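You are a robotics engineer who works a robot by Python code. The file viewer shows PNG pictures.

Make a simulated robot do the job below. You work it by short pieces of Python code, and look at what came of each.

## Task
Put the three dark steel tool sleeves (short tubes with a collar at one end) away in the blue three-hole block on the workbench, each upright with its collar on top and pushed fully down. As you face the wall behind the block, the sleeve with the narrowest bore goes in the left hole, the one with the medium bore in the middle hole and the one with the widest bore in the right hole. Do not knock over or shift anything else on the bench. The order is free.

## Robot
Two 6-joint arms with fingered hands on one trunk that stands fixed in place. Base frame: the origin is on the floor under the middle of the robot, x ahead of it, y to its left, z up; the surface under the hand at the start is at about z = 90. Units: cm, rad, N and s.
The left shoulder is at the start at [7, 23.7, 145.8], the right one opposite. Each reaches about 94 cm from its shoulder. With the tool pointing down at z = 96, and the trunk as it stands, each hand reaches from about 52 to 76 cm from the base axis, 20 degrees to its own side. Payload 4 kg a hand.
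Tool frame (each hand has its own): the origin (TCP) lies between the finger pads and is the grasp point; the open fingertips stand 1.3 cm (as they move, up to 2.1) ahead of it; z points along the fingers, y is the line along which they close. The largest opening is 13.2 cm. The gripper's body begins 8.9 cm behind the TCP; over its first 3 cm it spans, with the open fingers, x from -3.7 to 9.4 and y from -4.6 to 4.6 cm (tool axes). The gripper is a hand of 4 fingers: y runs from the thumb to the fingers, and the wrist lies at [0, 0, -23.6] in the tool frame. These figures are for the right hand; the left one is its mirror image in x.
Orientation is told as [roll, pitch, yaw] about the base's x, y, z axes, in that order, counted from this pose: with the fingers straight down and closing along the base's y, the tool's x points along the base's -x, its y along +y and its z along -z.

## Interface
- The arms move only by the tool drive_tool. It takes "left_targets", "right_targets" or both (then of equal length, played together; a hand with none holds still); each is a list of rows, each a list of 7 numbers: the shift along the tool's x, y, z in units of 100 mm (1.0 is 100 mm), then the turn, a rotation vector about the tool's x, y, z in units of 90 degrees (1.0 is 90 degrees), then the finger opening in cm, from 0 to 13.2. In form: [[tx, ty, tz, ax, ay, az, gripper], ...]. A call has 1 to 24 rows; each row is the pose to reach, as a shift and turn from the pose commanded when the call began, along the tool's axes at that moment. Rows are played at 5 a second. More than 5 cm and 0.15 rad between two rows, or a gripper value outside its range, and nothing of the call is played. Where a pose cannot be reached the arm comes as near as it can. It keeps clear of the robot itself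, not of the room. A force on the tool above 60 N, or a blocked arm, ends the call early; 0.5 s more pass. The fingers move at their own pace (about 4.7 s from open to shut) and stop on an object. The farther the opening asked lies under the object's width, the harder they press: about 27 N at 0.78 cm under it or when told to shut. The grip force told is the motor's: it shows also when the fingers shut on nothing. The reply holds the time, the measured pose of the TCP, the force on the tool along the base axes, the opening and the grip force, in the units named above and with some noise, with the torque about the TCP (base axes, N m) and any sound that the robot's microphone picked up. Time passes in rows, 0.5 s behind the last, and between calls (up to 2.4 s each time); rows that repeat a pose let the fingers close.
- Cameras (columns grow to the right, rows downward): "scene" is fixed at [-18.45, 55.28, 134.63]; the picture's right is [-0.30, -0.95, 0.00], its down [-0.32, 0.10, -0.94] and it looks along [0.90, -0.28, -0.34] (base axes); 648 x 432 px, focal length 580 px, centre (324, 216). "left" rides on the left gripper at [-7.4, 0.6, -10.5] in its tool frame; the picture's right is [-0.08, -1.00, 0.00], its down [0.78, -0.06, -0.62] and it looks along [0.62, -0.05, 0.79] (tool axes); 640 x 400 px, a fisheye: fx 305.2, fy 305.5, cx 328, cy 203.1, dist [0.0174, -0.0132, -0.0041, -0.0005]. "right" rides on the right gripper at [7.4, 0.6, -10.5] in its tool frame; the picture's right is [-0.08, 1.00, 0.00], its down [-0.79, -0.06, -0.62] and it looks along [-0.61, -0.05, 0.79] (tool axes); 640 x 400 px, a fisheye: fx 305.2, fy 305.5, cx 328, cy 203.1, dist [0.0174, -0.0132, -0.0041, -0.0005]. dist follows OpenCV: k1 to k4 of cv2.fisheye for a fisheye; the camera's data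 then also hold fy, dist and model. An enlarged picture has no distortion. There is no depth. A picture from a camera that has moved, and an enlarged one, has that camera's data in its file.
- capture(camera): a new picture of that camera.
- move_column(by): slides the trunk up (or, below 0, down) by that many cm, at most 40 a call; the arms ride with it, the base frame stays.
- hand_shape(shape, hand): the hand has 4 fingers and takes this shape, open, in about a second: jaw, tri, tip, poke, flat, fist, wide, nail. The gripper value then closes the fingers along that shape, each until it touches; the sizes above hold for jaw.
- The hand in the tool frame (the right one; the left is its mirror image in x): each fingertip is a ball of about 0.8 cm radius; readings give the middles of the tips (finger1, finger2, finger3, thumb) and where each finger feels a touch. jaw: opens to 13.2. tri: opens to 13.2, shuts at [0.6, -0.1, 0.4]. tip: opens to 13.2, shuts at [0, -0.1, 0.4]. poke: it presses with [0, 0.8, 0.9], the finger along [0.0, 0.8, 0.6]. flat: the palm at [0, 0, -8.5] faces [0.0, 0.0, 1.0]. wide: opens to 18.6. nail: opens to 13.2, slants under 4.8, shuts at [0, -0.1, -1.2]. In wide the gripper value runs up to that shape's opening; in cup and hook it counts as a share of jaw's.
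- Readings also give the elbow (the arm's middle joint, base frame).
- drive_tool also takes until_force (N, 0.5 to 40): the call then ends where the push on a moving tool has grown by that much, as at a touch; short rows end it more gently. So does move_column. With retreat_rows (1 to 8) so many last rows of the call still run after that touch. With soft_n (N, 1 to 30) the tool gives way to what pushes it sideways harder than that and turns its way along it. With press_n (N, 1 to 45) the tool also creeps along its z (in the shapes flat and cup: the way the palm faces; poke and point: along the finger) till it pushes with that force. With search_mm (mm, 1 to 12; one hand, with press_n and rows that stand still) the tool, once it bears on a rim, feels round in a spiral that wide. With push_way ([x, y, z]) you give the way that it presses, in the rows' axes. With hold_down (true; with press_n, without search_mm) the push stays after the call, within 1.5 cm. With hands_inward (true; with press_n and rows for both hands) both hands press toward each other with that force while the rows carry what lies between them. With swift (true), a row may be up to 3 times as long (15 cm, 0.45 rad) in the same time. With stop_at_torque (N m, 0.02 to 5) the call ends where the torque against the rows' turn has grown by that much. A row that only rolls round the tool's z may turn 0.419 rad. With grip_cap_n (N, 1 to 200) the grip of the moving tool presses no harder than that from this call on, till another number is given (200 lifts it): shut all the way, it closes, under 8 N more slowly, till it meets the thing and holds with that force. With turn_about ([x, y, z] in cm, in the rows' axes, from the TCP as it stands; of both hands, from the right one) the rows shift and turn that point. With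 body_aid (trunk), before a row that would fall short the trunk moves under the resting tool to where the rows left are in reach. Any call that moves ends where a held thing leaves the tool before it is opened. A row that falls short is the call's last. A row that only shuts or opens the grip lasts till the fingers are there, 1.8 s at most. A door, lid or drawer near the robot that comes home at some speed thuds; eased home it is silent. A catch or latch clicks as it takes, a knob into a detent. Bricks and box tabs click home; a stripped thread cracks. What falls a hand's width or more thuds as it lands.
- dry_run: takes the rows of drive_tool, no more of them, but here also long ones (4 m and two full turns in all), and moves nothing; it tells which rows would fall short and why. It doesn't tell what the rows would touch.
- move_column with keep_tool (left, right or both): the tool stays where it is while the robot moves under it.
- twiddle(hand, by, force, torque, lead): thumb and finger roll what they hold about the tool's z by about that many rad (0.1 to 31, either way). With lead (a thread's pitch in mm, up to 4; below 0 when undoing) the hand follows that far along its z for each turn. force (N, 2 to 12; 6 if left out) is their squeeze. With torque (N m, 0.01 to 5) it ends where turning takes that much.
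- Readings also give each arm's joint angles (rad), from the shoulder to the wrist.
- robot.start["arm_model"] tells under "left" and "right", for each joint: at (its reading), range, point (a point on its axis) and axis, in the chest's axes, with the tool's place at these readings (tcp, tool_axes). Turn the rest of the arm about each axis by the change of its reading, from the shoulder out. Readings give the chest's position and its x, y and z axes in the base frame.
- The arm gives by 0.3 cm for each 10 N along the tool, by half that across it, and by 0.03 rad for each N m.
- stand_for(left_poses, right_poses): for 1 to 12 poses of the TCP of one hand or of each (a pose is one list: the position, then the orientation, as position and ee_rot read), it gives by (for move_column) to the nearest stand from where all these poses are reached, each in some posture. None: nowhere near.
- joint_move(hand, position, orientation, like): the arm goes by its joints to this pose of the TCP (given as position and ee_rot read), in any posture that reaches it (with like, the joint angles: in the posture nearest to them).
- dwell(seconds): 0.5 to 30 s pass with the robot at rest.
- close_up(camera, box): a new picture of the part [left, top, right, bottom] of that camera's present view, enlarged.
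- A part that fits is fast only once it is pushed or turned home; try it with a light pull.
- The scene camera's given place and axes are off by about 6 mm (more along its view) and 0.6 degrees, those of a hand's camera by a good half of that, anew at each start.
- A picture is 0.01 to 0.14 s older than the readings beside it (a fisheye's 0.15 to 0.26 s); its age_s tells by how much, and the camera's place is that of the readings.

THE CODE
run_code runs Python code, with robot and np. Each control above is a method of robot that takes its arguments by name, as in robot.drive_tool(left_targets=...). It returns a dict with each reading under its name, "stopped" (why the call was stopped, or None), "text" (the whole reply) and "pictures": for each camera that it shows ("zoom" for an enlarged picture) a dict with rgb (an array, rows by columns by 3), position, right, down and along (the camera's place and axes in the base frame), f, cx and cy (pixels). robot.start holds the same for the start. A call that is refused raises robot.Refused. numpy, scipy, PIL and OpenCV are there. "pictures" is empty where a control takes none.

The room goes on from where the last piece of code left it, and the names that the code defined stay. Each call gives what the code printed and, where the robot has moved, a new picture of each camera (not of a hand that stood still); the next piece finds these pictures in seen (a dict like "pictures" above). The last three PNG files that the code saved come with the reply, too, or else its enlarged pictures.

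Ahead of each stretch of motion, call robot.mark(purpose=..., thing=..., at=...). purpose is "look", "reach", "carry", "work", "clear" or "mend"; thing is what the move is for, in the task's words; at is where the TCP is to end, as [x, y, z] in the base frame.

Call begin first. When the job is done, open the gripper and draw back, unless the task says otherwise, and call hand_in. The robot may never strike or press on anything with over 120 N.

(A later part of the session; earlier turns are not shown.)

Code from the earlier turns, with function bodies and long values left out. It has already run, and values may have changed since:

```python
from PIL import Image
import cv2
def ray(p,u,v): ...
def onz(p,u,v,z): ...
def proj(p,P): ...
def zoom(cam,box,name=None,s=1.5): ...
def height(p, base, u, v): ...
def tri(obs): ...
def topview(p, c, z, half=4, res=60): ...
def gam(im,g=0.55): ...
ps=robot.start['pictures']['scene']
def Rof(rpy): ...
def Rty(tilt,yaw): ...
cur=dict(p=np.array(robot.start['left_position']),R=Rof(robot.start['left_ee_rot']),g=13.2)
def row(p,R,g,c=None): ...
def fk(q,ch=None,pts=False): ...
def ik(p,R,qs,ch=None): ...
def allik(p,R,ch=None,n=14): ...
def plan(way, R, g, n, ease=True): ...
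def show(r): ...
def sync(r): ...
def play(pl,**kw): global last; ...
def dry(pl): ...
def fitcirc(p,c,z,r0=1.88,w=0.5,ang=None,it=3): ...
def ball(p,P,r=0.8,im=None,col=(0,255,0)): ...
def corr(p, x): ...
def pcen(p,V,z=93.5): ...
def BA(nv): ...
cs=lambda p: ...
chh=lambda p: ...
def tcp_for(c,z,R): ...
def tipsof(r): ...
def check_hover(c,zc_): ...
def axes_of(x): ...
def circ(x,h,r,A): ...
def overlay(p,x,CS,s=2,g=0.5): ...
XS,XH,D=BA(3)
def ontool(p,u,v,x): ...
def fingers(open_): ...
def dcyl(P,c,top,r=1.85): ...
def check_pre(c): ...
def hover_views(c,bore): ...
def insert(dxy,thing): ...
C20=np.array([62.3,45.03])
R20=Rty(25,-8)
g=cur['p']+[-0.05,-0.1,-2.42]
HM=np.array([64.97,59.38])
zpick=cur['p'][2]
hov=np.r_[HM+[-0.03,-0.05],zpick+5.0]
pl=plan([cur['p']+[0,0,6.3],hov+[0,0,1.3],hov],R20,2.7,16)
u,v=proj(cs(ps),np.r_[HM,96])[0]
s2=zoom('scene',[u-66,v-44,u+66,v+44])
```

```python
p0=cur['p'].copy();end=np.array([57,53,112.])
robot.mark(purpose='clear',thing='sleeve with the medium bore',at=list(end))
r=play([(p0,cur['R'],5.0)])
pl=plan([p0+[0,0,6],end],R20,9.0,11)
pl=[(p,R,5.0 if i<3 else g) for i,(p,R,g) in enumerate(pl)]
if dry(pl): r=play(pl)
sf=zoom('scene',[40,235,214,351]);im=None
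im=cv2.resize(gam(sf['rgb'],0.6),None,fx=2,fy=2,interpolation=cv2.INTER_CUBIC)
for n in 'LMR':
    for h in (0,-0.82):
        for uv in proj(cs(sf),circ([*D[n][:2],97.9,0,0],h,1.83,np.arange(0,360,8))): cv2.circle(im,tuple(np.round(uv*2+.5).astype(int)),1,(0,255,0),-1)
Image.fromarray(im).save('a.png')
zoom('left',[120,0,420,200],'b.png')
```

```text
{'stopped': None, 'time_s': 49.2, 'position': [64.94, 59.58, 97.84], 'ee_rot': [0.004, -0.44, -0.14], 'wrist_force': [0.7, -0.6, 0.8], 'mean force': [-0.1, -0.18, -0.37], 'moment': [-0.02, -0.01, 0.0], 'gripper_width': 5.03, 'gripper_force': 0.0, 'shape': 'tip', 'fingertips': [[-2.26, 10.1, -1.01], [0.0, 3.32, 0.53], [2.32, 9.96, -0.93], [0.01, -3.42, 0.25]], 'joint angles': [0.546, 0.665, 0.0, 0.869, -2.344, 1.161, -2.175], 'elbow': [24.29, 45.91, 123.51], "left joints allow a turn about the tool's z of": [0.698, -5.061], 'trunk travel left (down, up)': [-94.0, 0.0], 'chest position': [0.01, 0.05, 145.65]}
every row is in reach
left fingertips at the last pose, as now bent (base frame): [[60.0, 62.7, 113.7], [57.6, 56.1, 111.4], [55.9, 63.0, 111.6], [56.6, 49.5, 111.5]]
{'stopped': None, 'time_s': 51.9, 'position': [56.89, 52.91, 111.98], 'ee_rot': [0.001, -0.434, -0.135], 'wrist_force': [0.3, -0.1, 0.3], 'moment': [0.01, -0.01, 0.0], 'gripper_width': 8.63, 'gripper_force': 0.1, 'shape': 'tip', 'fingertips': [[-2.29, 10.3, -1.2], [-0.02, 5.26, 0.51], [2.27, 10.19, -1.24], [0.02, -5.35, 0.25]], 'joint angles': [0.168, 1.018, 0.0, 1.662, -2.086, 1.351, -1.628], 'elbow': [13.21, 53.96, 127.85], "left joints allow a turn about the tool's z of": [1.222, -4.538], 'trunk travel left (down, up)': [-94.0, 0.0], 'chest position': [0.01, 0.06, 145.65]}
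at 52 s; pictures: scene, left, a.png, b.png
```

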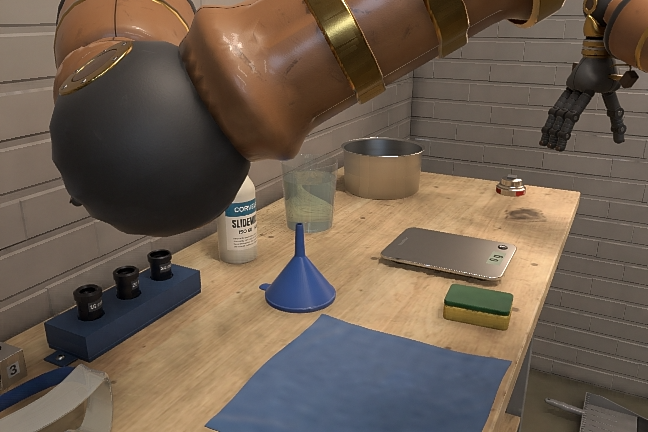

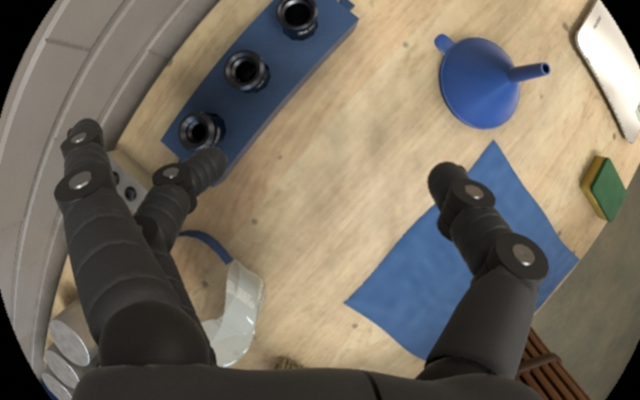

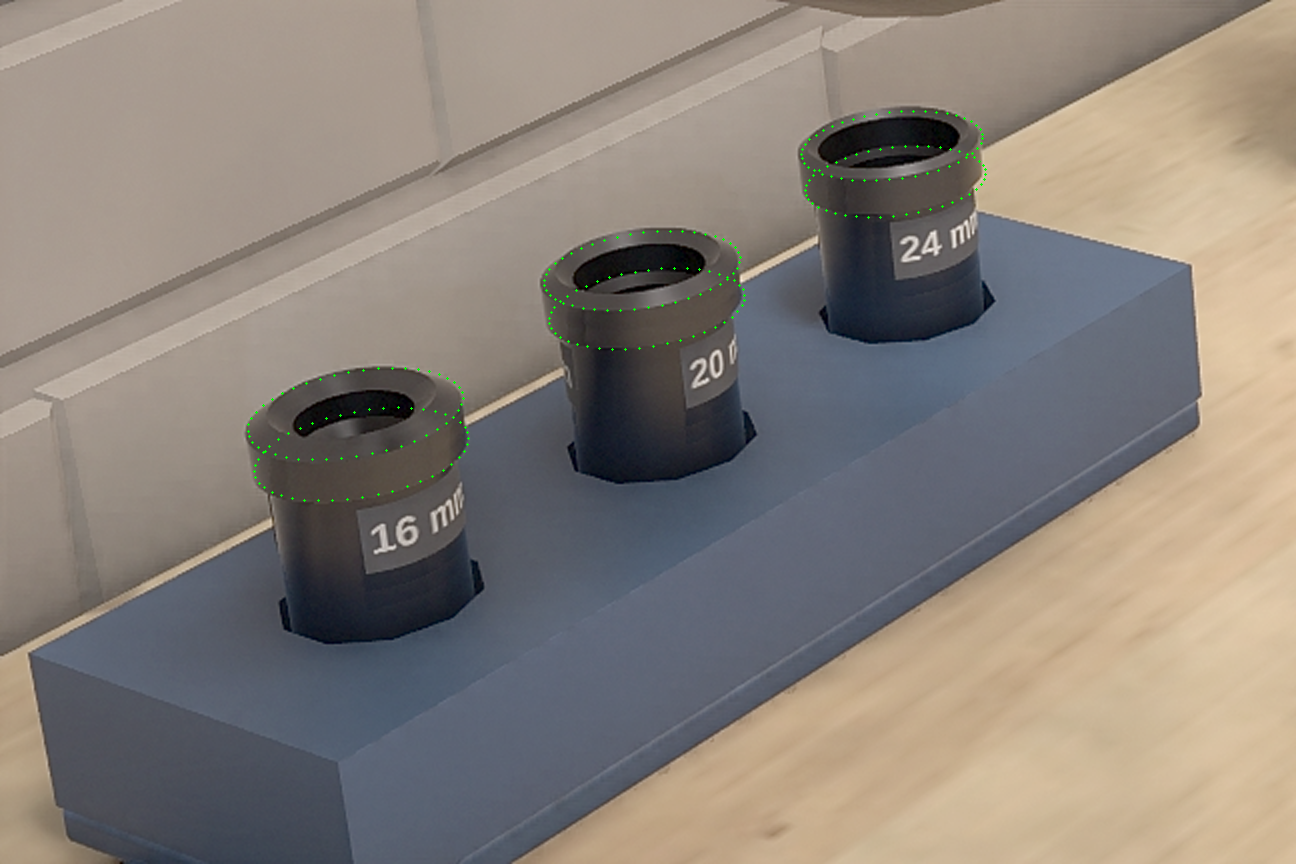

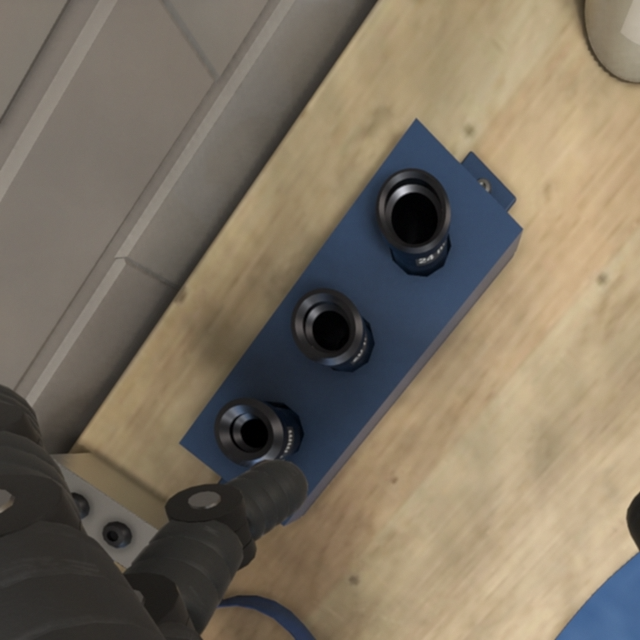

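Request:
hand_in()

```text
Handed in.
```

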